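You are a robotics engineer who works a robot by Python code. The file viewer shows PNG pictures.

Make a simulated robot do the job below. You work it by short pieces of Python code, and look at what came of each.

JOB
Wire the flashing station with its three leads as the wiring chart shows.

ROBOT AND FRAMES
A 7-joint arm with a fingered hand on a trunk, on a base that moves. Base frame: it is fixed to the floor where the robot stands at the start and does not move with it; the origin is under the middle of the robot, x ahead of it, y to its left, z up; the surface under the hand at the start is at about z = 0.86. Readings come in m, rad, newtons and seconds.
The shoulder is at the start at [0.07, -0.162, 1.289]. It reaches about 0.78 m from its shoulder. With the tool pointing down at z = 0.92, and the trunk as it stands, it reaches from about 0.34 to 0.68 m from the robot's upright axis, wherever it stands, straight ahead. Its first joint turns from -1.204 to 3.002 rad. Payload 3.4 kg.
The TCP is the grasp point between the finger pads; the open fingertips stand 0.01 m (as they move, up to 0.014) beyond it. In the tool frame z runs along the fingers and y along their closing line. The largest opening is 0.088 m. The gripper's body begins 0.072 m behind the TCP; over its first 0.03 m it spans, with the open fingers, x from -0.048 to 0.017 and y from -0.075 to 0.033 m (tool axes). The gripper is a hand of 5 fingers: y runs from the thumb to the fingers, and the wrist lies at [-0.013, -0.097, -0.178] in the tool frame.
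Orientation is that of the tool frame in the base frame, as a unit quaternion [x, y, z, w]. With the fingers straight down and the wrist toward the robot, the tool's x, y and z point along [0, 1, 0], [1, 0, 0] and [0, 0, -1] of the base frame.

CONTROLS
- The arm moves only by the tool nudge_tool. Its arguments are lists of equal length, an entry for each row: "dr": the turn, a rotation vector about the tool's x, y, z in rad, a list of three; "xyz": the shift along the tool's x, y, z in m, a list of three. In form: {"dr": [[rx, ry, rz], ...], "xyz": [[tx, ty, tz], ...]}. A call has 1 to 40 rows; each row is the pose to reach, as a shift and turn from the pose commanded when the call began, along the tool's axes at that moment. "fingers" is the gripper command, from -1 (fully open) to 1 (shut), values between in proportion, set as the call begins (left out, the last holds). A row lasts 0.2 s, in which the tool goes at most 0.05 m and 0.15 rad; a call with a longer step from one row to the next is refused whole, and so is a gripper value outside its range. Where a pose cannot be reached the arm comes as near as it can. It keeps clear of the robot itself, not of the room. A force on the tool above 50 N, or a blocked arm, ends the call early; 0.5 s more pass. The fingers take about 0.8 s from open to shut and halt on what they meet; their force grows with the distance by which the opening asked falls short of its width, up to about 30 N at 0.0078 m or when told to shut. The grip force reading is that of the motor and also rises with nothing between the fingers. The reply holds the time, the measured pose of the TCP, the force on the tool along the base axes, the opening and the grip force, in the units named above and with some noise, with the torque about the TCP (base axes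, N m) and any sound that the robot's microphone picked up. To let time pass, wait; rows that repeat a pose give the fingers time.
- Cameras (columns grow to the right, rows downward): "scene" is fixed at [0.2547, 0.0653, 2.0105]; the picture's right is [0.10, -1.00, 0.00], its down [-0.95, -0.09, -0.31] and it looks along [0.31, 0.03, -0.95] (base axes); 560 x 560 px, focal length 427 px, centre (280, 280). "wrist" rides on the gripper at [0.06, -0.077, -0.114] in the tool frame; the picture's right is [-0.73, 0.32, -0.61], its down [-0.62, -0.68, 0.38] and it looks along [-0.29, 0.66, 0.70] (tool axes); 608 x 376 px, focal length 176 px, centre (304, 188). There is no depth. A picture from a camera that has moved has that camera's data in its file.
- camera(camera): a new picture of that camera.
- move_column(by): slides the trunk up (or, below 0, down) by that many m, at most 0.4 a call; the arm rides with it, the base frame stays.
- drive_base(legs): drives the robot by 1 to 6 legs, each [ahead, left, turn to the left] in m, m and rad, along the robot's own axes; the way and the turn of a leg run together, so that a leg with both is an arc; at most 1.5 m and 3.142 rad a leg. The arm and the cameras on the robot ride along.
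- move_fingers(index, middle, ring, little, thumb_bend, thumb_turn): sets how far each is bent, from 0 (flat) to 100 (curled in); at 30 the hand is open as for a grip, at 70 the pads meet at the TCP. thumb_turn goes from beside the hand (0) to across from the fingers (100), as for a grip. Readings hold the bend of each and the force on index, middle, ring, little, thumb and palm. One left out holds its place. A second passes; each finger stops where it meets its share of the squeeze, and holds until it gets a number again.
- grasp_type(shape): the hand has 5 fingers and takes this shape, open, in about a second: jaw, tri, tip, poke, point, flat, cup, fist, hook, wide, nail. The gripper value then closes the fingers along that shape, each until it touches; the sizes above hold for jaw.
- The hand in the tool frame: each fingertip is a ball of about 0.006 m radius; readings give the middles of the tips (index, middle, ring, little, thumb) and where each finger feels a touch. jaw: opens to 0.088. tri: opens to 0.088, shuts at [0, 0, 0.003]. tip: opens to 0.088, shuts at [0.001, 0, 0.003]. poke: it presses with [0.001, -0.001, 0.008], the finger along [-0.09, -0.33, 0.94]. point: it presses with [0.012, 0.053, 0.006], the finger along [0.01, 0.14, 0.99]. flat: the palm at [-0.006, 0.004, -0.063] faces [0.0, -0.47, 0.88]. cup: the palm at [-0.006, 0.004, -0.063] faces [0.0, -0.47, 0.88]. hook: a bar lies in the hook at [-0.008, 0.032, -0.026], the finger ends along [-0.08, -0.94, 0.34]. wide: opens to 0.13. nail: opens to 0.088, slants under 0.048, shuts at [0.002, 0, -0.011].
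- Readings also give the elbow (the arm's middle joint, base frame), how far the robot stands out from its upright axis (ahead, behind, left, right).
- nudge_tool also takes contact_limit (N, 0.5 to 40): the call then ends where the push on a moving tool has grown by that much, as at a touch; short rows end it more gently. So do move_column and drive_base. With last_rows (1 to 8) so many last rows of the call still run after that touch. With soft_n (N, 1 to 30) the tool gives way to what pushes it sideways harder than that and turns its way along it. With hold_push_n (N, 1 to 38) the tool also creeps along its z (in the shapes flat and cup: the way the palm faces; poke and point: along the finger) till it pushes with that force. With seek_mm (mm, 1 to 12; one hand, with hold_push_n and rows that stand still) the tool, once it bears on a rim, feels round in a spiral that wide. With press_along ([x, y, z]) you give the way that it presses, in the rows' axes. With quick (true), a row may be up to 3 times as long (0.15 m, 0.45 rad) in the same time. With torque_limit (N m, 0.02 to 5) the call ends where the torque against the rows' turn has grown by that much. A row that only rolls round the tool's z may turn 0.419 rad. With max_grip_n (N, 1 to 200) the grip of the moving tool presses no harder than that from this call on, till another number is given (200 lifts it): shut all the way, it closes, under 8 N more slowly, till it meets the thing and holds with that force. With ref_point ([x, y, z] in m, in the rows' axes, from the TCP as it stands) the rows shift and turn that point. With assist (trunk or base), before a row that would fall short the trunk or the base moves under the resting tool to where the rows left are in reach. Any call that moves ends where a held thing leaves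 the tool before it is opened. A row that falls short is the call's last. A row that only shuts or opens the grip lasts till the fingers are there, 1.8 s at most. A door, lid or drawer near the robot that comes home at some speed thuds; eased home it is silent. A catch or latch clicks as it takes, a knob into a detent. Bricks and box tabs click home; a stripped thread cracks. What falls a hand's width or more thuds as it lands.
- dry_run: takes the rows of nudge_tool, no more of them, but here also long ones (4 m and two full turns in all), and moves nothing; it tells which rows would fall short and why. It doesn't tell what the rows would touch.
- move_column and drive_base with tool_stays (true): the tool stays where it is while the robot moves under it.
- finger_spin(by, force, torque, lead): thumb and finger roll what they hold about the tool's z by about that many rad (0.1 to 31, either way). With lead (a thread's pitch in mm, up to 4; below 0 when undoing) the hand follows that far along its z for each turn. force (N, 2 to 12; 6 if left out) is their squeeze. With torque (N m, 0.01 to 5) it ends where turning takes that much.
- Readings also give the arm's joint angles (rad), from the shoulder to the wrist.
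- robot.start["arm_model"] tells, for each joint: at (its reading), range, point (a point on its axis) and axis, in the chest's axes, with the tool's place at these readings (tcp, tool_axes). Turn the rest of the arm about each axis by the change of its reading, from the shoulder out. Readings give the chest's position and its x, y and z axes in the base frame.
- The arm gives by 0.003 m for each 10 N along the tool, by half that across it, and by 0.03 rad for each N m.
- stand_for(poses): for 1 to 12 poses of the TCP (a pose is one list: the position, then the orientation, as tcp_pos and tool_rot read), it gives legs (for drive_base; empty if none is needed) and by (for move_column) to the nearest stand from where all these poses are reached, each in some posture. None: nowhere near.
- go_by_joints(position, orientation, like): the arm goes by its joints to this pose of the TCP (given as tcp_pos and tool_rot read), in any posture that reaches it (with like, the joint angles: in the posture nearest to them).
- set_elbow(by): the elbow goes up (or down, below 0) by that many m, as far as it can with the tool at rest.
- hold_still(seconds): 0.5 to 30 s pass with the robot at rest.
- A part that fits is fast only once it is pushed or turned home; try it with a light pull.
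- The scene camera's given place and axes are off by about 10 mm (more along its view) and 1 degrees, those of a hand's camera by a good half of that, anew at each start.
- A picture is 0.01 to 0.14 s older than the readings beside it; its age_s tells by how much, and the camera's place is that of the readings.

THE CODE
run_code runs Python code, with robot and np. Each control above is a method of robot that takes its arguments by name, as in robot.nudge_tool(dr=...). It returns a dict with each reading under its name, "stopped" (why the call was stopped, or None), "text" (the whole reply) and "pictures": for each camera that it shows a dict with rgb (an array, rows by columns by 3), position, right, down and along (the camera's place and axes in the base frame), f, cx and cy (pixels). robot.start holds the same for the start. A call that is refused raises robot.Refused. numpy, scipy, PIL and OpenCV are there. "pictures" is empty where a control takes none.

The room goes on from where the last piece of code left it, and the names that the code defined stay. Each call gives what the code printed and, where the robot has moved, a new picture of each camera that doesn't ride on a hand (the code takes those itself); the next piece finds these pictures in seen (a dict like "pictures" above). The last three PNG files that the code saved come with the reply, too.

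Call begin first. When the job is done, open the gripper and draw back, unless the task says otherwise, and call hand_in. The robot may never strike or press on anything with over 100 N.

Request:
begin()

```text
The code runs in /workdir/runs/start0.
time_s: 0.0
tcp_pos: [0.522, -0.1695, 1.1999]
tool_rot: [0.707, 0.707, 0.0, -0.001]
contact_force: [0.1, 0.3, -0.5]
ft_torque: [-0.03, -0.01, -0.01]
opening: 0.0873
grip_force: 0.1
shape: jaw
bend: [30.0, 30.0, 30.0, 30.0, 30.0, 97.0]
finger forces: [0.0, 0.1, 0.0, 0.0, 0.1, 0.0]
fingertips: [[0.0053, 0.0494, 0.0022], [-0.0093, 0.0506, 0.0033], [-0.0227, 0.0499, 0.0002], [-0.0362, 0.0483, -0.0159], [0.0004, -0.0502, 0.0008]]
joint angles: [1.763, 0.923, -1.497, 1.967, 1.204, -1.412, 1.065]
elbow: [0.2751, -0.3885, 1.3301]
trunk travel left (down, up): [-0.775, 0.165]
robot x, y, heading: [0.0014, -0.0008, -0.001]
stands out: [0.586, 0.261, 0.261, 0.457]
chest position: [0.0012, -0.0015, 1.2878]
chest axes: [[1.0, 0.0, -0.0008], [0.0, 1.0, 0.0018], [0.0008, -0.0018, 1.0]]
at 0 s; pictures: scene
```

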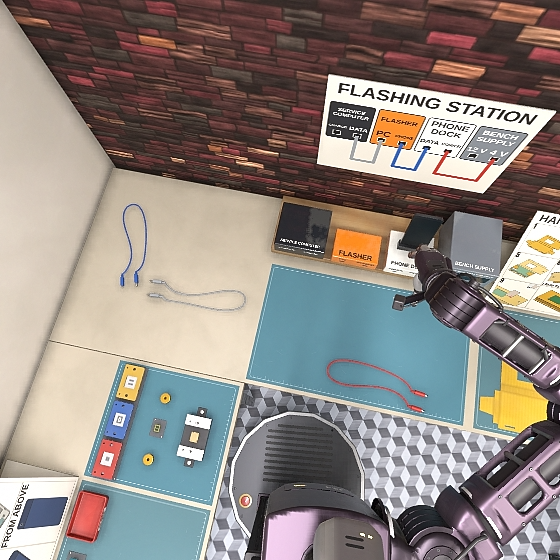

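```python
from PIL import Image
import numpy as np, cv2
print(robot.start.keys())
print(robot.start["arm_model"])
p=robot.camera(camera="scene")["pictures"]["scene"]
print({k:v for k,v in p.items() if k!='rgb'})
im=Image.fromarray(p['rgb'])
im.crop((300,60,560,220)).resize((1300,800),Image.LANCZOS).save('a.png')
im.crop((260,180,520,320)).resize((1300,700),Image.LANCZOS).save('b.png')
w=robot.camera(camera="wrist")["pictures"]["wrist"]
print({k:v for k,v in w.items() if k!='rgb'})
Image.fromarray(w['rgb']).resize((1216,752),Image.LANCZOS).save('c.png')
```

```text
dict_keys(['stopped', 'text', 'time_s', 'tcp_pos', 'tool_rot', 'contact_force', 'ft_torque', 'opening', 'grip_force', 'shape', 'bend', 'finger forces', 'fingertips', 'joint angles', 'elbow', 'trunk travel left (down, up)', 'robot x, y, heading', 'stands out', 'chest position', 'chest axes', 'pictures', 'arm_model'])
{'at': [1.76243, 0.92241, -1.49784, 1.96751, 1.2041, -1.4118, 1.06465], 'range': [[-1.15192, 2.96706], [-0.40143, 2.56563], [-2.56563, 2.56563], [0.03491, 2.51327], [-2.86234, 2.86234], [-1.41372, 1.41372], [-3.00197, 3.00197]], 'point': [[0.069, -0.0928, 0.0002], [0.069, -0.1593, 0.0003], [0.1239, -0.2332, 0.0112], [0.274, -0.3883, 0.0428], [0.3379, -0.3305, 0.0617], [0.4228, -0.1772, 0.0901], [0.4559, -0.1773, 0.0462]], 'axis': [[0.0, -1.0, 0.0018], [0.1912, -0.0018, -0.9815], [0.5927, -0.7969, 0.1169], [-0.2477, -0.0423, 0.9679], [0.4778, 0.8637, 0.16], [0.6979, -0.4839, 0.5279], [0.6024, -0.002, -0.7982]], 'slides': [False, False, False, False, False, False, False], 'tcp': [0.5198, -0.165, -0.0877], 'tool_axes': [[0.0004, 1.0, -0.0023], [1.0, -0.0004, 0.0007], [0.0007, -0.0023, -1.0]]}
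{'position': array([0.2547, 0.0653, 2.0105]), 'right': array([ 0.0965, -0.9953,  0.    ]), 'down': array([-0.9458, -0.0917, -0.3115]), 'along': array([ 0.3101,  0.0301, -0.9502]), 'f': 426.6, 'cx': 280.0, 'cy': 280.0, 'age_s': 0.037}
{'position': array([ 0.442 , -0.1091,  1.3123]), 'right': array([ 0.3224, -0.7268,  0.6065]), 'down': array([-0.6821, -0.6227, -0.3835]), 'along': array([ 0.6564, -0.29  , -0.6965]), 'f': 175.5, 'cx': 304.0, 'cy': 188.0, 'age_s': 0.045}
at 0 s; pictures: a.png, b.png, c.png
```

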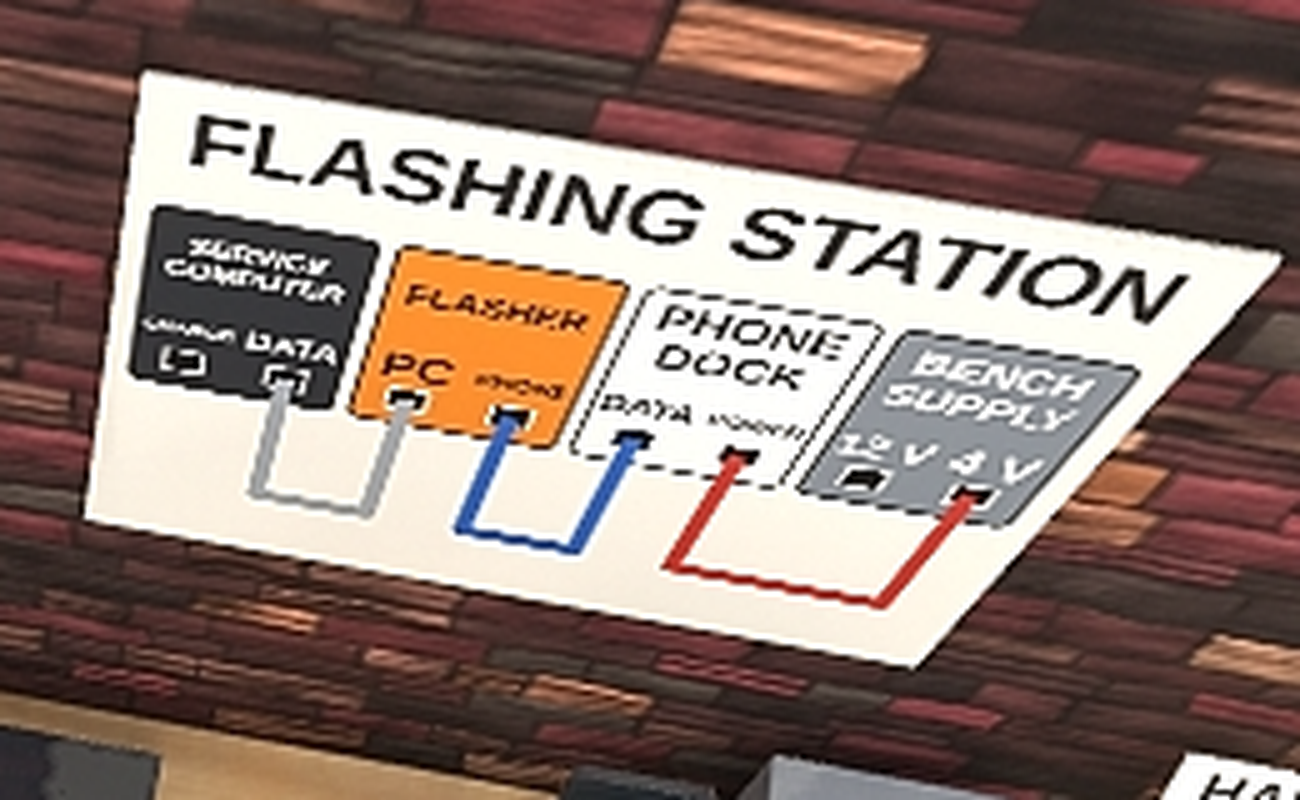

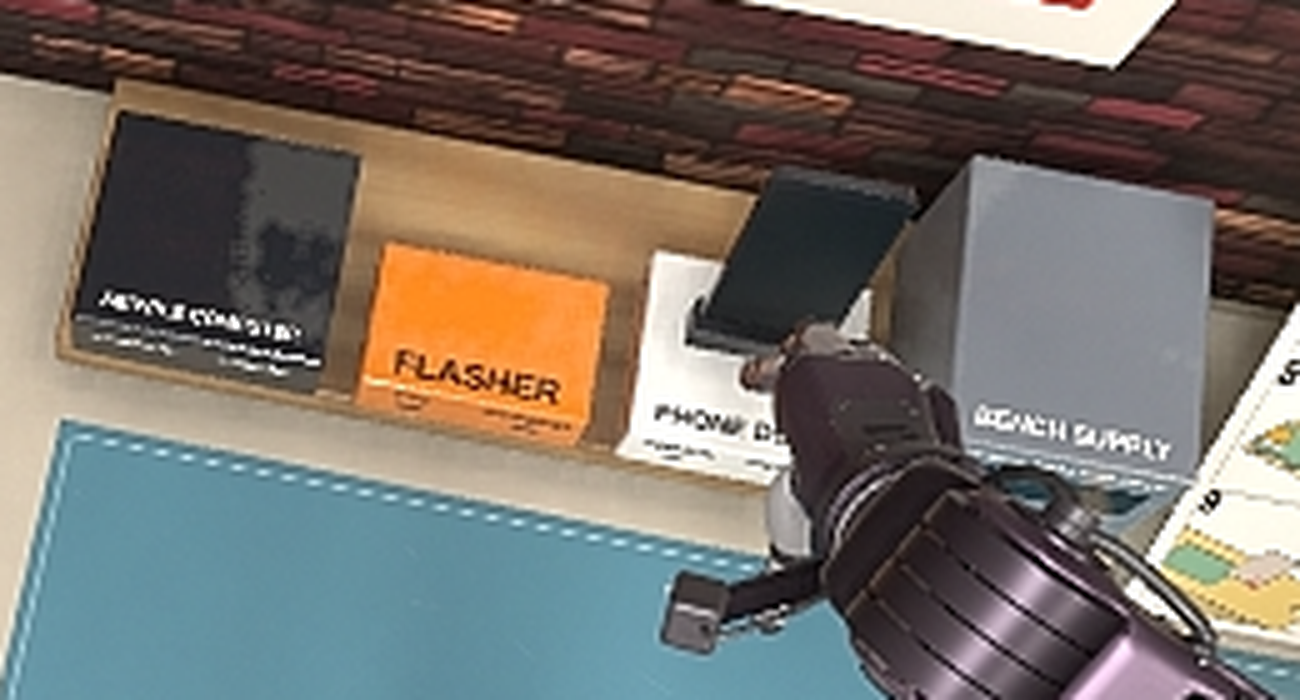

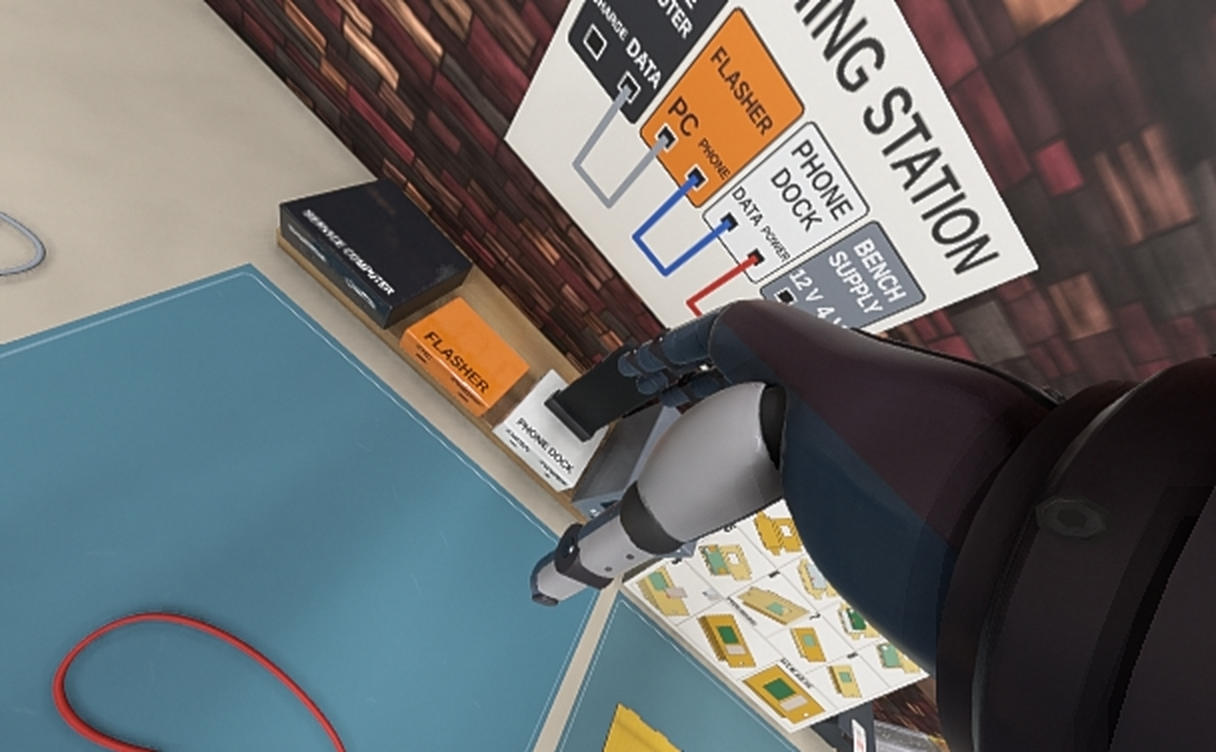

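```python
from scipy.spatial.transform import Rotation as Rot, Slerp
np.set_printoptions(precision=4,suppress=True)
def ray(p,u,v):
    d=p['along']+p['right']*(u-p['cx'])/p['f']+p['down']*(v-p['cy'])/p['f']
    return d/np.linalg.norm(d)
def onz(p,u,v,z=0.86):
    d=ray(p,u,v); return p['position']+d*(z-p['position'][2])/d[2]
def onx(p,u,v,x):
    d=ray(p,u,v); return p['position']+d*(x-p['position'][0])/d[0]
def proj(p,P):
    d=np.asarray(P)-p['position']; z=d@p['along']
    return np.array([p['cx']+p['f']*(d@p['right'])/z,p['cy']+p['f']*(d@p['down'])/z])
S0=p; W0=w
for n,(u,v) in dict(red1=(421,394),red2=(416,409),redloop=(327,370),blue1=(123,280),blue2=(136,278),bluetop=(133,204),grey1=(158,282),grey2=(156,295),greyend=(245,300),matTL=(272,264),matBL=(246,379),matBR=(465,424),tabfront=(245,382),wallL=(112,168),shelfFL=(272,252),shelfFR=(410,276)).items():
    print(n,onz(p,u,v))
im.crop((100,190,260,320)).resize((1280,1040),Image.LANCZOS).save('a.png')
im.crop((310,340,450,430)).resize((1260,810),Image.LANCZOS).save('b.png')
im.resize((1120,1120),Image.LANCZOS).save('c.png')
```

```text
red1 [ 0.3541 -0.2947  0.86  ]
red2 [ 0.3151 -0.2816  0.86  ]
redloop [ 0.392  -0.0467  0.86  ]
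blue1 [0.5872 0.5453 0.86  ]
blue2 [0.5966 0.5097 0.86  ]
bluetop [0.8274 0.566  0.86  ]
grey1 [0.5909 0.4453 0.86  ]
grey2 [0.5525 0.4438 0.86  ]
greyend [0.5622 0.1934 0.86  ]
matTL [0.6761 0.1293 0.86  ]
matBL [0.348  0.1645 0.86  ]
matBR [ 0.2903 -0.4062  0.86  ]
tabfront [0.3401 0.1662 0.86  ]
wallL [0.9441 0.6564 0.86  ]
shelfFL [0.713  0.1331 0.86  ]
shelfFR [ 0.6778 -0.2655  0.86  ]
at 0 s; pictures: a.png, b.png, c.png
```

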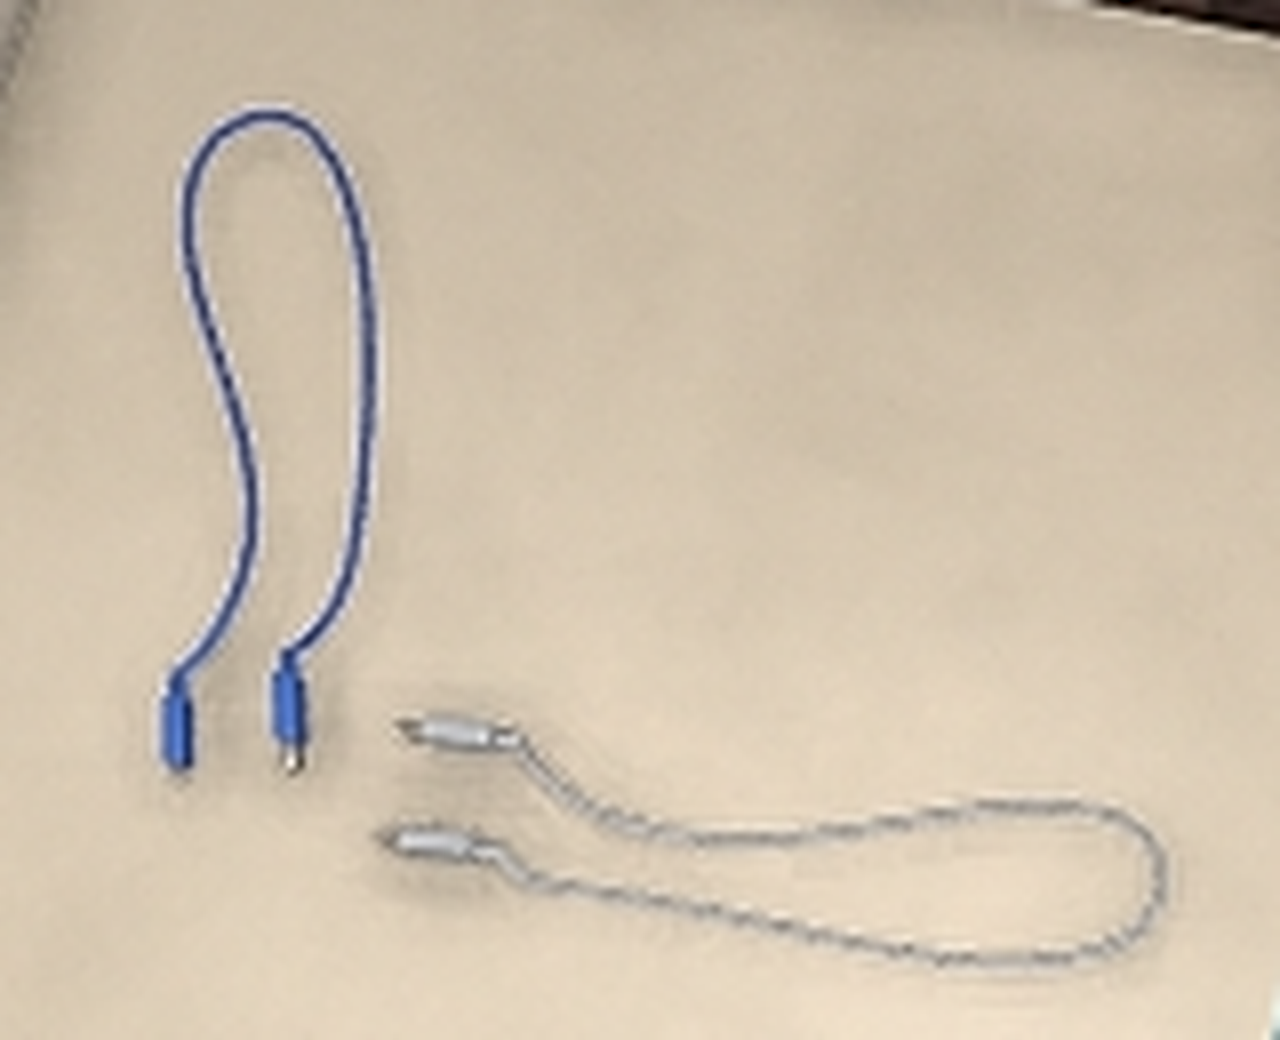

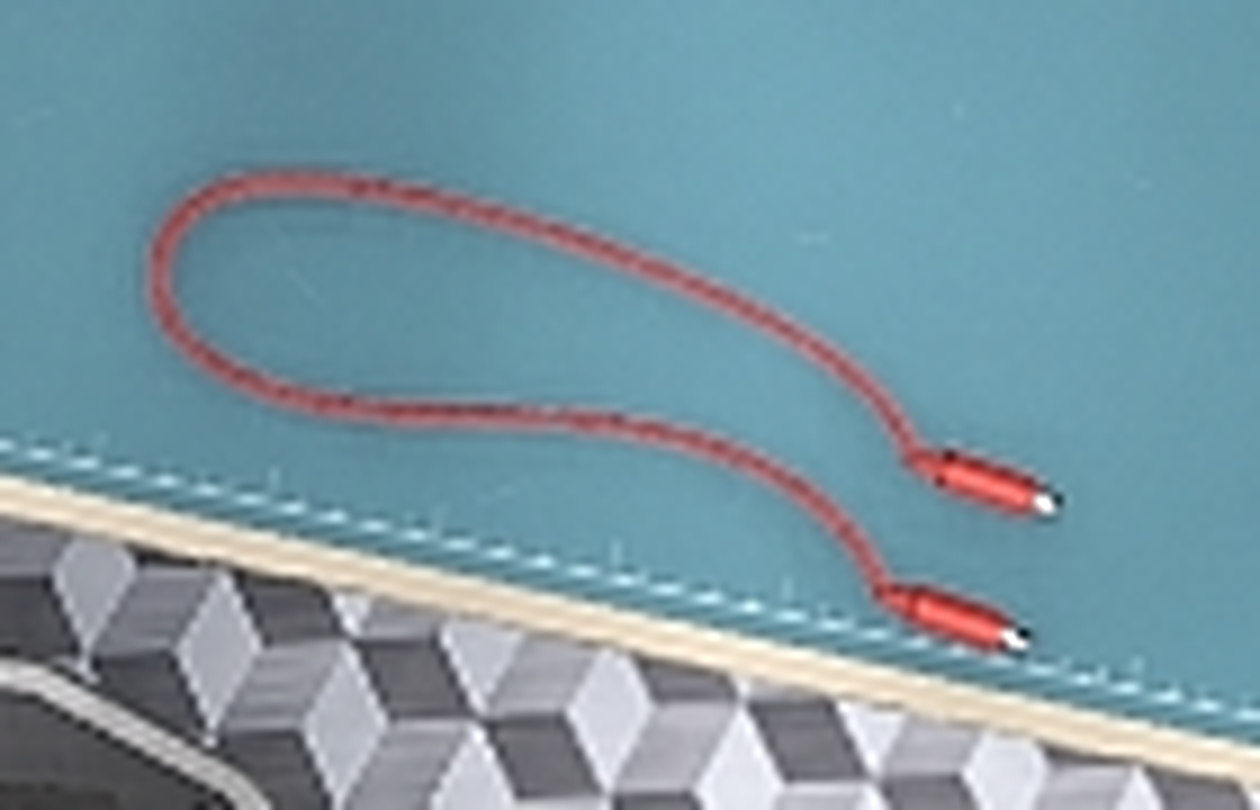

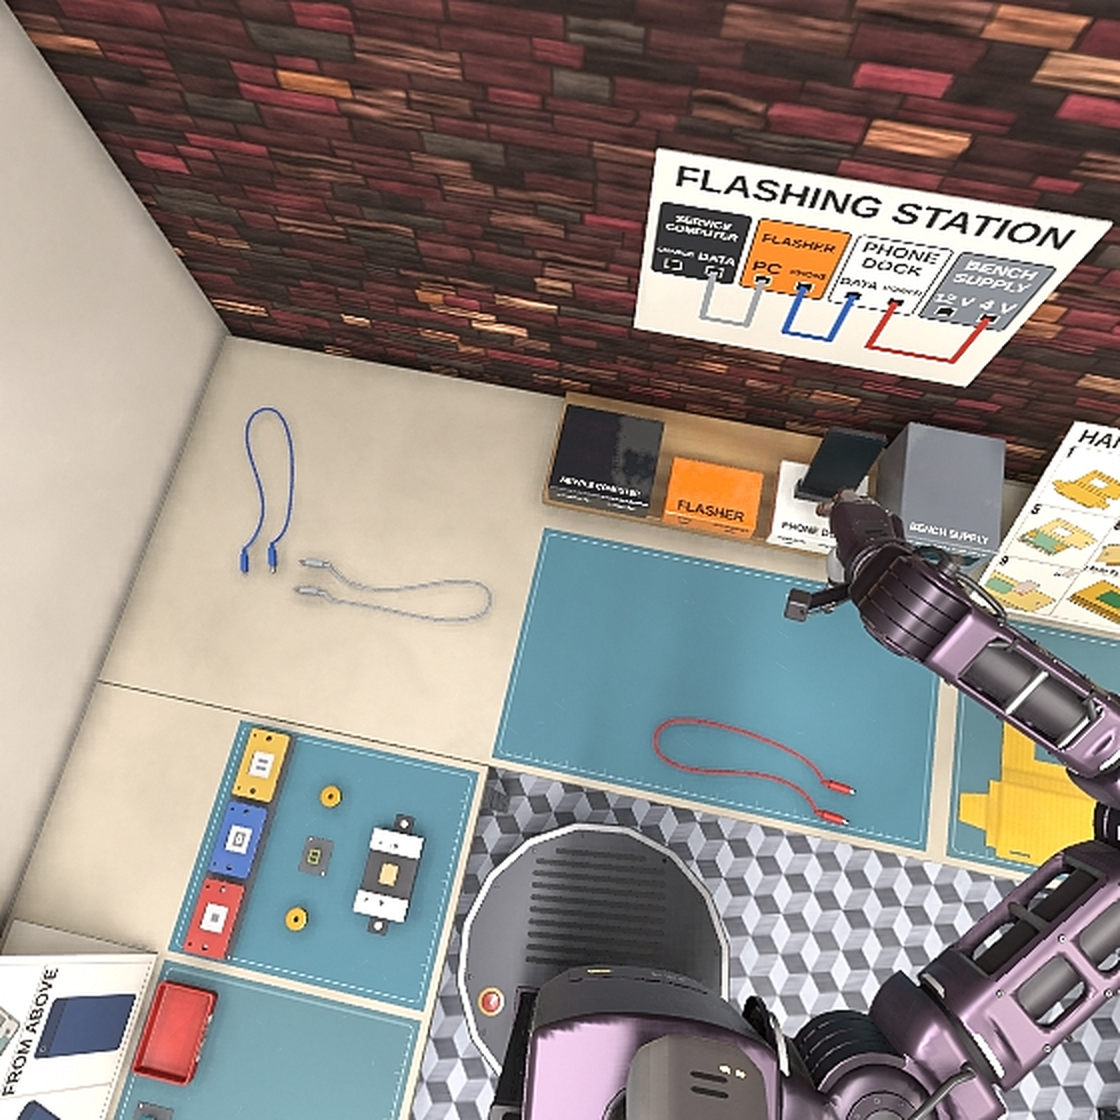

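```python
import time, json
ST={'r':robot.start}
def upd(r):
    if 'tcp_pos' in r: ST['r']=r
    return r
def cur():
    r=ST['r']; return np.array(r['tcp_pos']),Rot.from_quat(r['tool_rot'])
def rows_to(P,R,step=0.03,astep=0.1,P0=None,R0=None,nmin=1):
    if P0 is None: P0,R0=cur()
    d=R0.inv().apply(np.asarray(P)-P0); rv=(R0.inv()*R).as_rotvec()
    n=int(max(nmin,np.ceil(np.linalg.norm(d)/step),np.ceil(np.linalg.norm(rv)/astep)))
    return [list(map(float,rv*(i+1)/n)) for i in range(n)],[list(map(float,d*(i+1)/n)) for i in range(n)]
def dry(P,R,**k):
    dr,xyz=rows_to(P,R,step=0.05,astep=0.15)
    r=robot.dry_run(dr=dr,xyz=xyz); return r['text']
YAW=np.radians(-5.8)
N=np.array([np.cos(YAW),np.sin(YAW),0]); T=np.array([-np.sin(YAW),np.cos(YAW),0]); Z=np.array([0,0,1.])
def Rdown(yaw_x,tilt_y=0,tilt_x=0):
    # tool x along base yaw (deg), z down; then turn about the tool's y, then x (deg)
    a=np.radians(yaw_x); x=np.array([np.cos(a),np.sin(a),0]); z=np.array([0,0,-1.]); y=np.cross(z,x)
    return Rot.from_matrix(np.c_[x,y,z])*Rot.from_euler('y',tilt_y,degrees=True)*Rot.from_euler('x',tilt_x,degrees=True)
print(Rdown(90).as_quat())
for yaw,ty in [(-6,0),(-6,25),(174,0),(174,-25),(84,0)]:
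    for P in ([0.63,-0.35,0.92],[0.66,0.0,0.92]):
        print(yaw,ty,P,dry(P,Rdown(yaw,ty)))
        print(robot.stand_for(poses=[list(P)+list(map(float,Rdown(yaw,ty).as_quat()))])['text'])
```

```text
[0.7071 0.7071 0.     0.    ]
-6 0 [0.63, -0.35, 0.92] would fall short: row 12 (row 12: the arm is stretched; short by 0.02 m and 0.087 rad; the last pose is in reach with the trunk moved by -0.1 m; with assist the robot looks for a place from which the rows are in reach)
fingertips at the last pose, as now bent (base frame): [[0.629, -0.398, 0.919], [0.615, -0.398, 0.918], [0.601, -0.396, 0.921], [0.588, -0.393, 0.937], [0.634, -0.299, 0.92]]
legs: [[0.15, -0.075, 0.0]]
by: 0.0
-6 0 [0.66, 0.0, 0.92] would fall short: row 10, 11, 12 (row 10: joint 3, 6 at its end (1 is at the shoulder); short by 0.023 m and 0.105 rad; no clear posture reaches the last pose from here; it does with the base 0.2 m ahead and 0.0 to the left; with assist the robot looks for a place from which the rows are in reach)
fingertips at the last pose, as now bent (base frame): [[0.659, -0.048, 0.918], [0.645, -0.048, 0.917], [0.631, -0.046, 0.92], [0.618, -0.043, 0.936], [0.664, 0.051, 0.919]]
legs: [[0.225, -0.075, 0.0], [0.0, 0.0, 0.262]]
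by: -0.1
-6 25 [0.63, -0.35, 0.92] every row is in reach
fingertips at the last pose, as now bent (base frame): [[0.629, -0.398, 0.921], [0.617, -0.398, 0.914], [0.603, -0.396, 0.911], [0.585, -0.393, 0.92], [0.635, -0.299, 0.92]]
legs: [[0.075, -0.075, 0.0]]
by: 0.0
-6 25 [0.66, 0.0, 0.92] would fall short: row 11, 12 (row 11: the arm is stretched; short by 0.009 m and 0.035 rad; no clear posture reaches the last pose from here; it does with the base 0.071 m ahead and 0.071 to the left; with assist the robot looks for a place from which the rows are in reach)
fingertips at the last pose, as now bent (base frame): [[0.659, -0.048, 0.921], [0.647, -0.048, 0.914], [0.633, -0.047, 0.911], [0.615, -0.043, 0.92], [0.665, 0.051, 0.919]]
legs: [[0.225, -0.075, 0.0], [0.0, 0.0, 0.262]]
by: 0.0
174 0 [0.63, -0.35, 0.92] would fall short: row 8, 9, 10 (row 8: the arm is stretched; short by 0.009 m and 0.035 rad; no clear posture reaches the last pose from here; it does with the base 0.2 m ahead and 0.0 to the left; with assist the robot looks for a place from which the rows are in reach)
fingertips at the last pose, as now bent (base frame): [[0.629, -0.3, 0.919], [0.643, -0.3, 0.918], [0.657, -0.302, 0.921], [0.67, -0.305, 0.937], [0.624, -0.399, 0.92]]
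legs: [[0.225, -0.075, 0.0]]
by: 0.0
174 0 [0.66, 0.0, 0.92] would fall short: row 9, 10 (row 9: the arm is stretched; short by 0.016 m and 0.07 rad; no clear posture reaches the last pose from here; it does with the base 0.1 m ahead and 0.0 to the left; with assist the robot looks for a place from which the rows are in reach)
fingertips at the last pose, as now bent (base frame): [[0.659, 0.05, 0.918], [0.673, 0.05, 0.917], [0.687, 0.048, 0.92], [0.7, 0.045, 0.936], [0.654, -0.049, 0.919]]
legs: [[0.225, -0.075, 0.0]]
by: 0.0
174 -25 [0.63, -0.35, 0.92] would fall short: row 11 (row 11: the arm is stretched; short by 0.022 m and 0.087 rad; the last pose is in reach with the trunk moved by -0.1 m; with assist the robot looks for a place from which the rows are in reach)
fingertips at the last pose, as now bent (base frame): [[0.63, -0.3, 0.917], [0.644, -0.3, 0.922], [0.655, -0.301, 0.93], [0.66, -0.304, 0.95], [0.624, -0.399, 0.92]]
legs: [[0.15, -0.075, 0.0]]
by: 0.0
174 -25 [0.66, 0.0, 0.92] every row is in reach
fingertips at the last pose, as now bent (base frame): [[0.661, 0.05, 0.916], [0.674, 0.05, 0.921], [0.685, 0.049, 0.93], [0.69, 0.046, 0.95], [0.654, -0.049, 0.92]]
legs: [[0.15, -0.075, 0.0]]
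by: 0.0
84 0 [0.63, -0.35, 0.92] every row is in reach
fingertips at the last pose, as now bent (base frame): [[0.678, -0.349, 0.919], [0.678, -0.363, 0.918], [0.676, -0.377, 0.921], [0.673, -0.39, 0.937], [0.579, -0.344, 0.92]]
legs: [[0.075, -0.075, 0.0]]
by: 0.0
84 0 [0.66, 0.0, 0.92] every row is in reach
fingertips at the last pose, as now bent (base frame): [[0.708, 0.001, 0.918], [0.708, -0.013, 0.917], [0.706, -0.027, 0.92], [0.703, -0.04, 0.936], [0.609, 0.006, 0.919]]
legs: [[0.15, -0.075, 0.0]]
by: 0.0
at 0 s; pictures: scene
```

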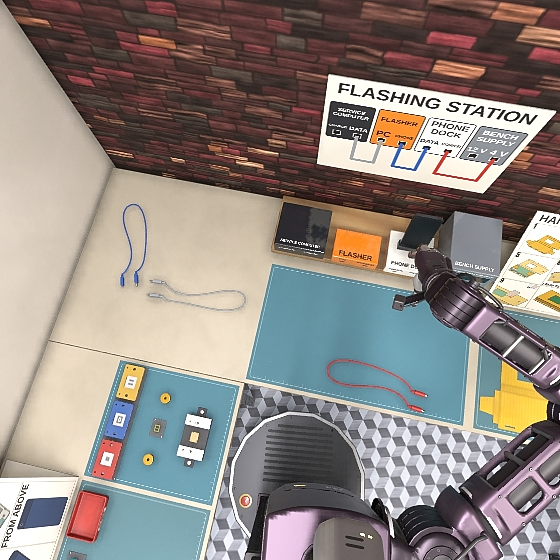

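```python
def show(r,keys=('stopped','time_s','tcp_pos','tool_rot','contact_force','ft_torque','opening','grip_force','joint angles')):
    print({k:r.get(k) for k in keys})
def move(P,R=None,step=0.03,astep=0.1,hold=0,**k):
    P0,R0=cur()
    if R is None: R=R0
    dr,xyz=rows_to(P,R,step,astep)
    if len(dr)+hold>40:
        f=0.5
        Rm=R0*Rot.from_rotvec((R0.inv()*R).as_rotvec()*f)
        r=move(P0+(np.asarray(P)-P0)*f,Rm,step,astep,0,**k)
        if r['stopped']: return r
        return move(P,R,step,astep,hold,**k)
    dr+= [dr[-1]]*hold; xyz+=[xyz[-1]]*hold
    r=upd(robot.nudge_tool(dr=dr,xyz=xyz,**k))
    P1,R1=cur()
    e=P1-np.asarray(P); ea=(R.inv()*R1).magnitude()
    if r['stopped'] or np.linalg.norm(e)>0.003 or ea>0.03: print('move:',r['stopped'],'err',e,round(ea,3))
    return r
PICS=[]
def wpic(name=None,scale=2):
    r=upd(robot.camera(camera='wrist')); w=dict(r['pictures']['wrist'])
    P,R=cur(); w['P']=P; w['R']=R; w['id']=len(PICS); PICS.append(w)
    if name: Image.fromarray(w['rgb']).resize((608*scale,376*scale),Image.LANCZOS).save(name)
    return w
def spic():
    return robot.camera(camera='scene')['pictures']['scene']
r=upd(robot.grasp_type(shape='nail')); print(r['text'])
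wpic('a.png')
r=robot.nudge_tool(dr=[[0,0,0]]*2,xyz=[[0,0,0]]*2,fingers=0.5); upd(r); print(r['text']); print(r['pictures'].keys())
wpic('b.png')
```

```text
time_s: 0.9
tcp_pos: [0.5218, -0.1699, 1.2003]
tool_rot: [0.707, 0.707, -0.001, -0.002]
contact_force: [0.2, 0.2, -0.3]
ft_torque: [-0.01, 0.0, 0.01]
opening: 0.0881
grip_force: 0.0
shape: nail
bend: [31.0, 90.0, 92.0, 92.0, 33.0, 97.0]
finger forces: [0.1, 0.0, 0.0, 0.0, 0.0, 0.0]
fingertips: [[0.0002, 0.049, 0.0025], [-0.0074, -0.0028, -0.0352], [-0.0215, -0.0077, -0.0432], [-0.0311, -0.0074, -0.0469], [0.0004, -0.0502, 0.0008]]
joint angles: [1.763, 0.923, -1.497, 1.967, 1.206, -1.412, 1.063]
elbow: [0.2751, -0.3885, 1.3301]
trunk travel left (down, up): [-0.775, 0.165]
robot x, y, heading: [0.0014, -0.0008, -0.001]
stands out: [0.578, 0.261, 0.261, 0.458]
chest position: [0.0012, -0.0015, 1.2878]
chest axes: [[1.0, 0.0, -0.0007], [0.0, 1.0, 0.0018], [0.0007, -0.0018, 1.0]]
time_s: 3.9
tcp_pos: [0.5206, -0.1678, 1.2009]
tool_rot: [0.707, 0.707, -0.001, -0.002]
contact_force: [0.3, 0.4, -0.7]
mean force: [-0.06, -0.09, -0.01]
ft_torque: [-0.01, 0.0, 0.03]
opening: 0.0223
grip_force: 0.0
shape: nail
bend: [71.0, 93.0, 95.0, 96.0, 50.0, 100.0]
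finger forces: [0.0, 0.0, 0.0, 0.0, 0.1, 0.0]
fingertips: [[0.0014, 0.0174, -0.011], [-0.008, -0.0031, -0.0395], [-0.022, -0.0052, -0.0468], [-0.0307, -0.0069, -0.0522], [0.0012, -0.0182, -0.0102]]
joint angles: [1.765, 0.92, -1.496, 1.969, 1.206, -1.415, 1.068]
elbow: [0.2759, -0.3922, 1.3321]
joints allow a turn about the tool's z of: [1.396, -1.745]
trunk travel left (down, up): [-0.775, 0.165]
robot x, y, heading: [0.0014, -0.0008, -0.001]
stands out: [0.573, 0.261, 0.261, 0.457]
chest position: [0.0012, -0.0014, 1.2878]
chest axes: [[1.0, 0.0, -0.0008], [0.0, 1.0, 0.0017], [0.0008, -0.0017, 1.0]]
dict_keys([])
at 4 s; pictures: scene, a.png, b.png
```

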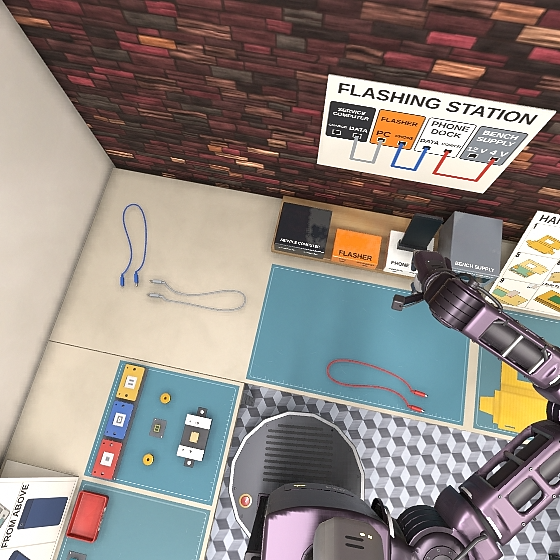

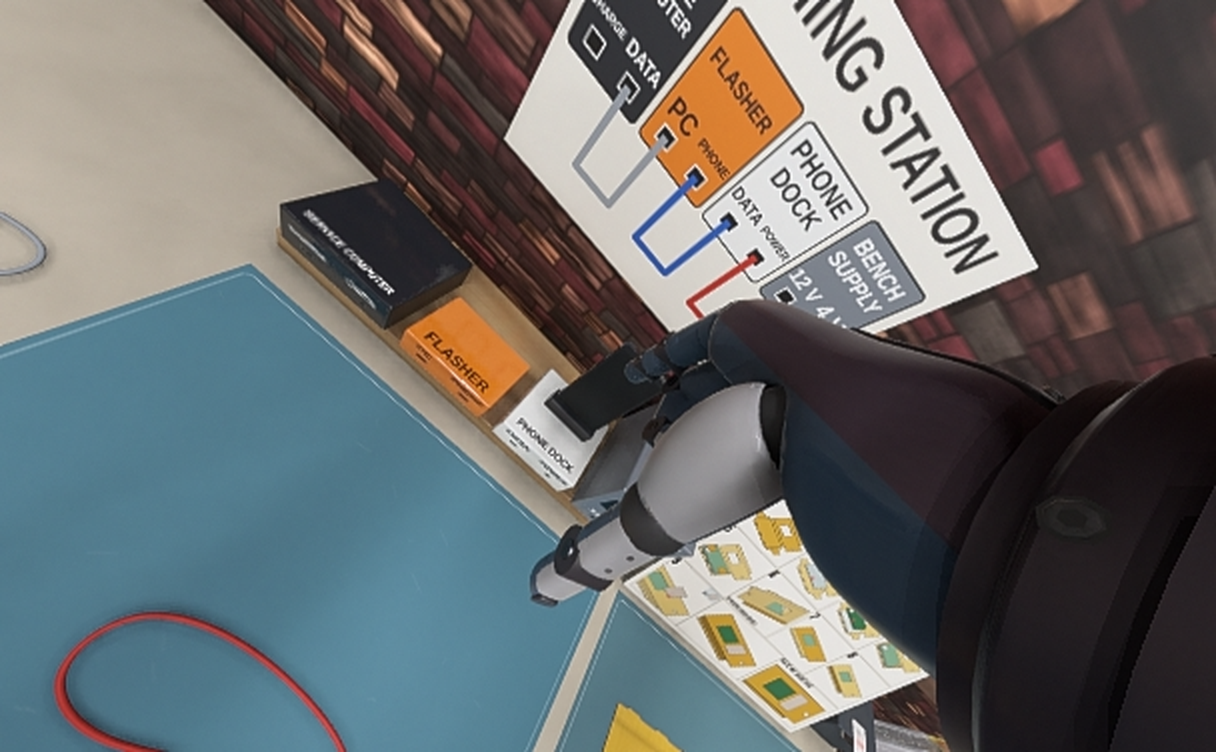

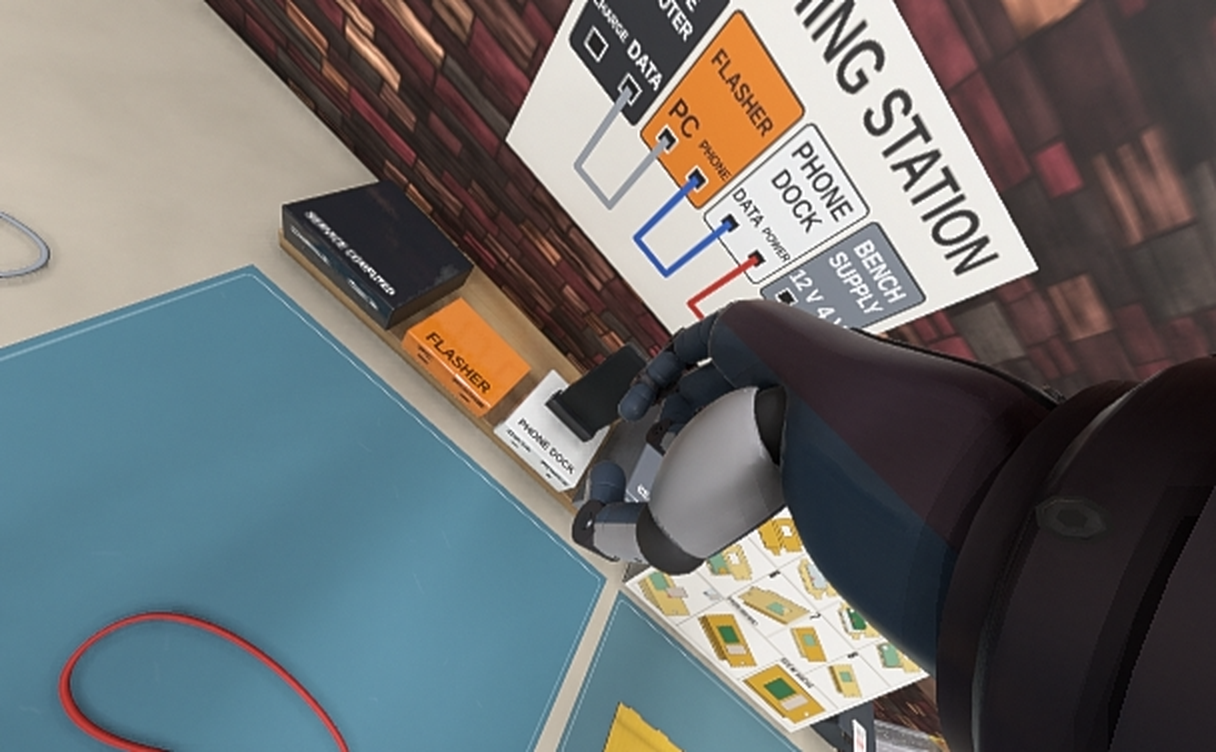

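```python
AM=robot.start['arm_model']
q0=np.array(AM['at']); RNG=np.array(AM['range']); PTS=np.array(AM['point']); AX=np.array(AM['axis']); AX/=np.linalg.norm(AX,axis=1)[:,None]
TCP0=np.array(AM['tcp']); TR0=Rot.from_matrix(np.array(AM['tool_axes']).T).as_matrix()
def fk(q):
    R=np.eye(3); t=np.zeros(3); pts=[];axs=[]
    for i in range(7):
        pi=R@PTS[i]+t; ai=R@AX[i]; pts.append(pi); axs.append(ai)
        Ri=Rot.from_rotvec(ai*(q[i]-q0[i])).as_matrix()
        R=Ri@R; t=Ri@(t-pi)+pi
    return R@TCP0+t,R@TR0,np.array(pts),np.array(axs)
def ik(Pc,Rc,qi,it=60,mar=0.05):
    q=np.array(qi,float)
    for k in range(it):
        p_,R_,pts,axs=fk(q)
        e=np.r_[Pc-p_,0.3*Rot.from_matrix(Rc@R_.T).as_rotvec()]
        if np.linalg.norm(e)<2e-4: break
        J=np.r_[np.cross(axs,p_-pts).T,0.3*axs.T]
        for _ in range(3):
            dq=J.T@np.linalg.solve(J@J.T+1e-4*np.eye(6),e)
            blk=((q<=RNG[:,0]+mar+1e-6)&(dq<0))|((q>=RNG[:,1]-mar-1e-6)&(dq>0))
            if not blk.any(): break
            J[:,blk]=0
        dq*=min(1,0.4/np.abs(dq).max()) if np.abs(dq).max()>0 else 0
        q=np.clip(q+dq,RNG[:,0]+mar,RNG[:,1]-mar)
    return q,np.linalg.norm(e)
def chest():
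    r=ST['r']; return np.array(r['chest position']),np.array(r['chest axes']).T
def ikw(P,R,qi=None,C=None,CR=None):
    if C is None: C,CR=chest()
    if qi is None: qi=ST['r']['joint angles']
    q,e=ik(CR.T@(np.asarray(P)-C),CR.T@R.as_matrix(),qi)
    return q,e,(CR@fk(q)[2].T).T+C
C,CR=chest(); print(CR@fk(ST['r']['joint angles'])[0]+C,cur()[0])
Rv=Rdown(100,0,-35); print(Rv.as_matrix())
Pv=np.array([0.60,-0.15,1.0])
print(ikw(Pv,Rv)); print(dry(Pv,Rv))
Rv=Rdown(100,0,35); print(Rv.as_matrix())
print(ikw(Pv,Rv)); print(dry(Pv,Rv))
```

```text
[ 0.5205 -0.165   1.2009] [ 0.5206 -0.1678  1.2009]
[[-0.1736  0.8067  0.5649]
 [ 0.9848  0.1422  0.0996]
 [ 0.      0.5736 -0.8192]]
(array([ 1.03  ,  0.8764, -1.528 ,  1.7731, -0.2714, -0.7407,  1.6601]), np.float64(0.00011008803817595542), array([[ 0.0702, -0.0942,  1.2878],
       [ 0.0702, -0.1607,  1.2878],
       [ 0.121 , -0.232 ,  1.2573],
       [ 0.2591, -0.3799,  1.1758],
       [ 0.3247, -0.3325,  1.1408],
       [ 0.4235, -0.194 ,  1.0902],
       [ 0.475 , -0.1849,  1.0732]]))
every row is in reach
fingertips at the last pose, as now bent (base frame): [[0.608, -0.147, 1.018], [0.577, -0.163, 1.031], [0.573, -0.177, 1.035], [0.571, -0.187, 1.038], [0.58, -0.153, 0.998]]
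[[-0.1736  0.8067 -0.5649]
 [ 0.9848  0.1422 -0.0996]
 [ 0.     -0.5736 -0.8192]]
(array([ 1.4391,  0.2756, -1.6539,  0.6124,  1.5892, -1.3637,  0.1666]), np.float64(0.00018174327972784418), array([[ 0.0702, -0.0942,  1.2878],
       [ 0.0702, -0.1607,  1.2878],
       [ 0.1586, -0.186 ,  1.2761],
       [ 0.3723, -0.2174,  1.2454],
       [ 0.4594, -0.2168,  1.2318],
       [ 0.6243, -0.1586,  1.2013],
       [ 0.6263, -0.1582,  1.1464]]))
every row is in reach
fingertips at the last pose, as now bent (base frame): [[0.621, -0.145, 0.999], [0.622, -0.155, 1.034], [0.626, -0.167, 1.042], [0.63, -0.177, 1.046], [0.592, -0.151, 1.019]]
at 4 s; pictures: scene
```

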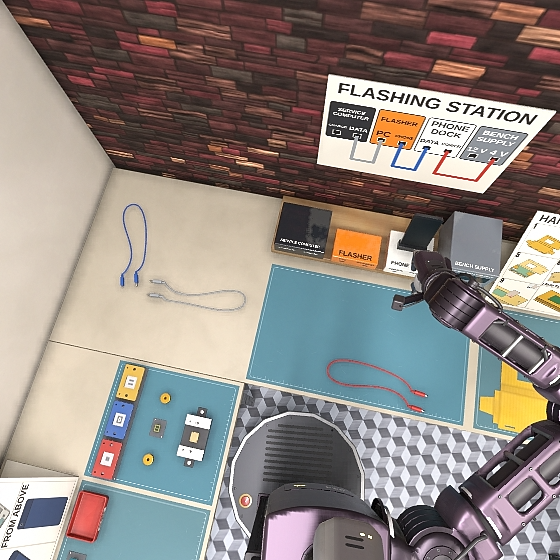

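```python
Rv=Rdown(100,0,-35)
r=move([0.58,-0.15,1.0],Rv); show(r)
w=wpic('a.png')
r=move([0.60,-0.30,0.97],Rdown(105,0,-35)); show(r)
w=wpic('b.png')
```

```text
{'stopped': None, 'time_s': 5.9, 'tcp_pos': [0.5794, -0.1504, 0.9988], 'tool_rot': [0.613, 0.731, 0.232, 0.192], 'contact_force': [0.2, 1.2, 0.3], 'ft_torque': [0.03, 0.02, -0.01], 'opening': 0.0223, 'grip_force': 0.0, 'joint angles': [1.054, 0.909, -1.6, 1.859, -0.312, -0.808, 1.717]}
{'stopped': None, 'time_s': 7.8, 'tcp_pos': [0.6009, -0.3007, 0.9719], 'tool_rot': [0.579, 0.757, 0.238, 0.185], 'contact_force': [-0.5, 0.3, 0.3], 'ft_torque': [-0.01, 0.0, 0.0], 'opening': 0.0223, 'grip_force': 0.1, 'joint angles': [0.735, 1.059, -1.155, 1.445, -0.88, -0.12, 2.126]}
at 8 s; pictures: scene, a.png, b.png
```

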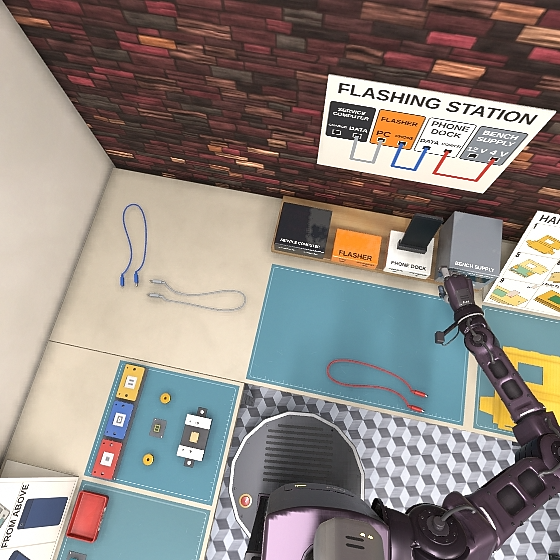

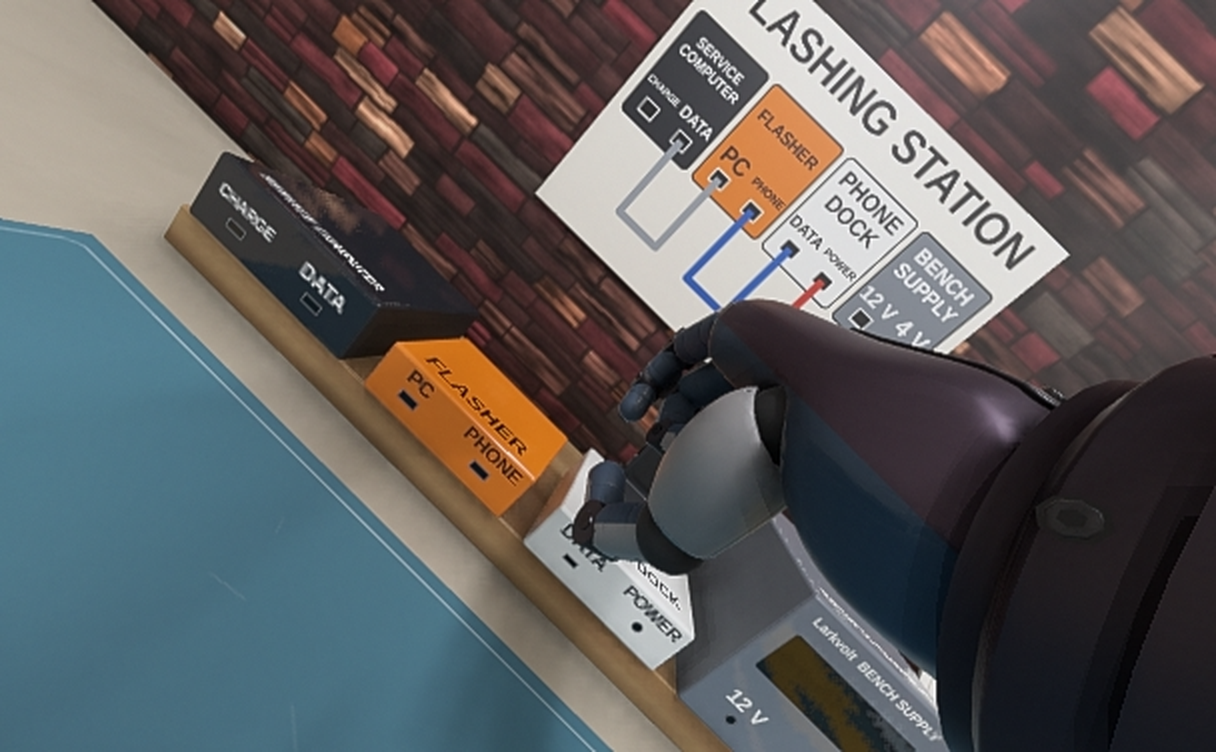

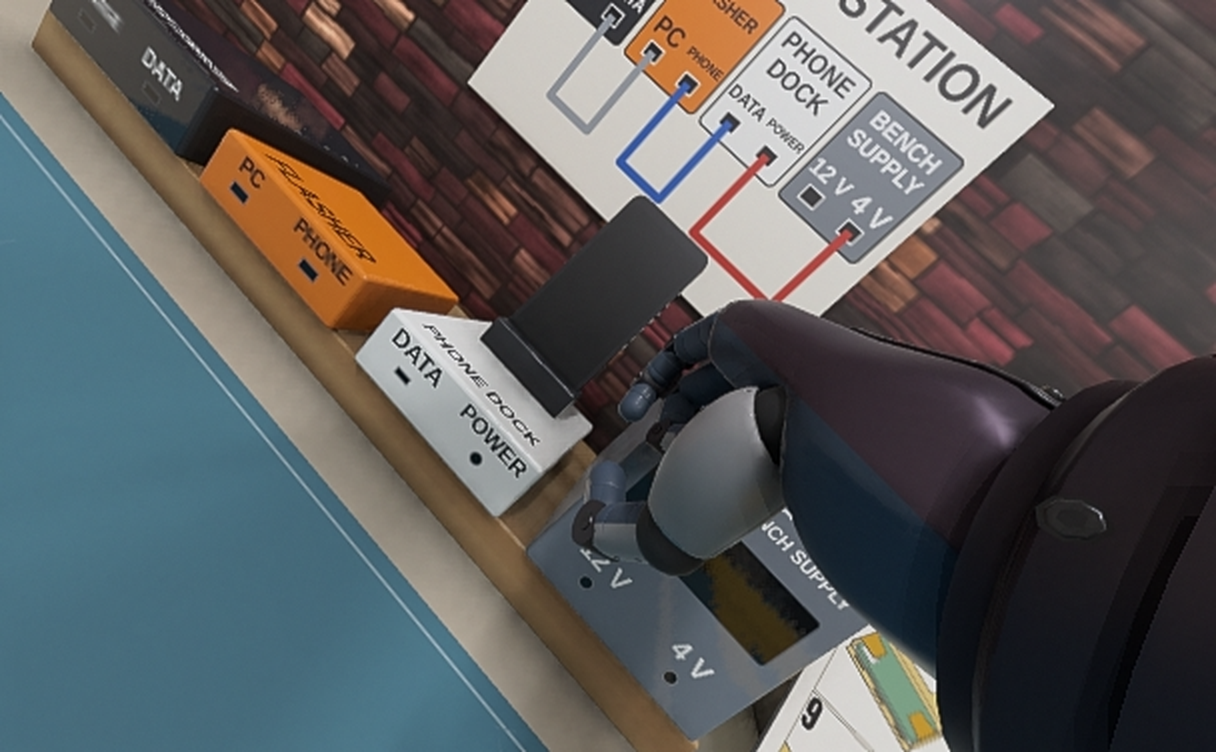

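```python
for i in range(4):
    w=wpic(); 
    print(w['P'],w['R'].as_quat(),w['position'],w['along'],w['R'].inv().apply(w['position']-w['P']))
views=[([0.60,-0.38,0.94],Rdown(115,0,-25)),([0.60,-0.25,0.93],Rdown(120,0,-25)),([0.62,-0.12,0.93],Rdown(100,0,-25)),([0.64,0.0,0.93],Rdown(100,0,-25))]
for P,R in views: 
    q,e,pts=ikw(P,R); print(q,round(e,4),pts[3:,2])
```

```text
[ 0.6009 -0.3007  0.9719] [0.5792 0.7573 0.2381 0.1851] [ 0.4591 -0.275   1.0182] [ 0.9812 -0.0387 -0.1887] [ 0.0615 -0.0797 -0.113 ]
[ 0.6009 -0.3007  0.9719] [0.5792 0.7573 0.2381 0.1851] [ 0.4591 -0.275   1.0182] [ 0.9812 -0.0387 -0.1887] [ 0.0615 -0.0797 -0.113 ]
[ 0.6009 -0.3007  0.9719] [0.5792 0.7573 0.2381 0.1851] [ 0.4591 -0.275   1.0182] [ 0.9812 -0.0387 -0.1887] [ 0.0615 -0.0797 -0.113 ]
[ 0.6009 -0.3007  0.9719] [0.5792 0.7573 0.2381 0.1851] [ 0.4591 -0.275   1.0182] [ 0.9812 -0.0387 -0.1887] [ 0.0615 -0.0797 -0.113 ]
[ 0.6451  0.8679 -0.6212  0.8809 -1.0348  0.649   1.8535] 0.0001 [1.1327 1.1002 1.0603 1.0344]
[ 0.8252  0.9242 -1.2169  1.2544 -0.9174  0.2193  2.0612] 0.0 [1.155  1.1155 1.0502 1.0244]
[ 1.1962  0.6566 -1.8487  1.4931 -0.1323 -0.6823  1.8002] 0.0 [1.1855 1.1373 1.0502 1.0244]
[ 1.1989  0.3205 -1.8411  1.2924 -0.0056 -0.8027  1.7505] 0.0001 [1.1717 1.1284 1.0503 1.0245]
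at 8 s; pictures: none, as the robot has not moved
```

```python
ims=[]
for P,R in views:
    r=move(P,R,hold=2); w=wpic(); ims.append(w['rgb'])
    print(w['id'],w['P'],w['R'].inv().apply(w['position']-w['P']),w['R'].inv().apply(w['along']),r['contact_force'])
def grid(ims,name,nc=2,scale=1.0):
    while len(ims)%nc: ims=ims+[np.zeros_like(ims[0])]
    g=np.vstack([np.hstack(ims[i:i+nc]) for i in range(0,len(ims),nc)])
    if scale!=1: g=cv2.resize(g,None,fx=scale,fy=scale,interpolation=cv2.INTER_CUBIC)
    Image.fromarray(g).save(name)
grid(ims,'a.png',2,1.3)
for w in PICS: print(w['id'],w['R'].inv().apply(w['position']-w['P']))
```

```text
move: None err [-0.0073  0.006   0.0016] 0.034
8 [ 0.5927 -0.374   0.9416] [ 0.0599 -0.0787 -0.1151] [-0.2893  0.6575  0.6957] [-23.1, 10.0, 2.5]
move: None err [ 0.0109 -0.0054  0.0002] 0.036
9 [ 0.6109 -0.2554  0.9302] [ 0.0617 -0.0808 -0.1136] [-0.2909  0.6576  0.6949] [-0.5, -0.3, 0.5]
10 [ 0.6178 -0.1192  0.9302] [ 0.0608 -0.0792 -0.1147] [-0.2909  0.6556  0.6969] [-0.3, -0.7, -1.0]
11 [ 0.6411 -0.0008  0.93  ] [ 0.0607 -0.0778 -0.1143] [-0.291   0.6564  0.6962] [-0.2, 0.8, 0.6]
0 [ 0.0597 -0.0796 -0.1122]
1 [ 0.0598 -0.0801 -0.1117]
2 [ 0.0608 -0.0795 -0.1139]
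3 [ 0.0615 -0.0797 -0.113 ]
4 [ 0.0615 -0.0797 -0.113 ]
5 [ 0.0615 -0.0797 -0.113 ]
6 [ 0.0615 -0.0797 -0.113 ]
7 [ 0.0615 -0.0797 -0.113 ]
8 [ 0.0599 -0.0787 -0.1151]
9 [ 0.0617 -0.0808 -0.1136]
10 [ 0.0608 -0.0792 -0.1147]
11 [ 0.0607 -0.0778 -0.1143]
at 15 s; pictures: scene, a.png
```

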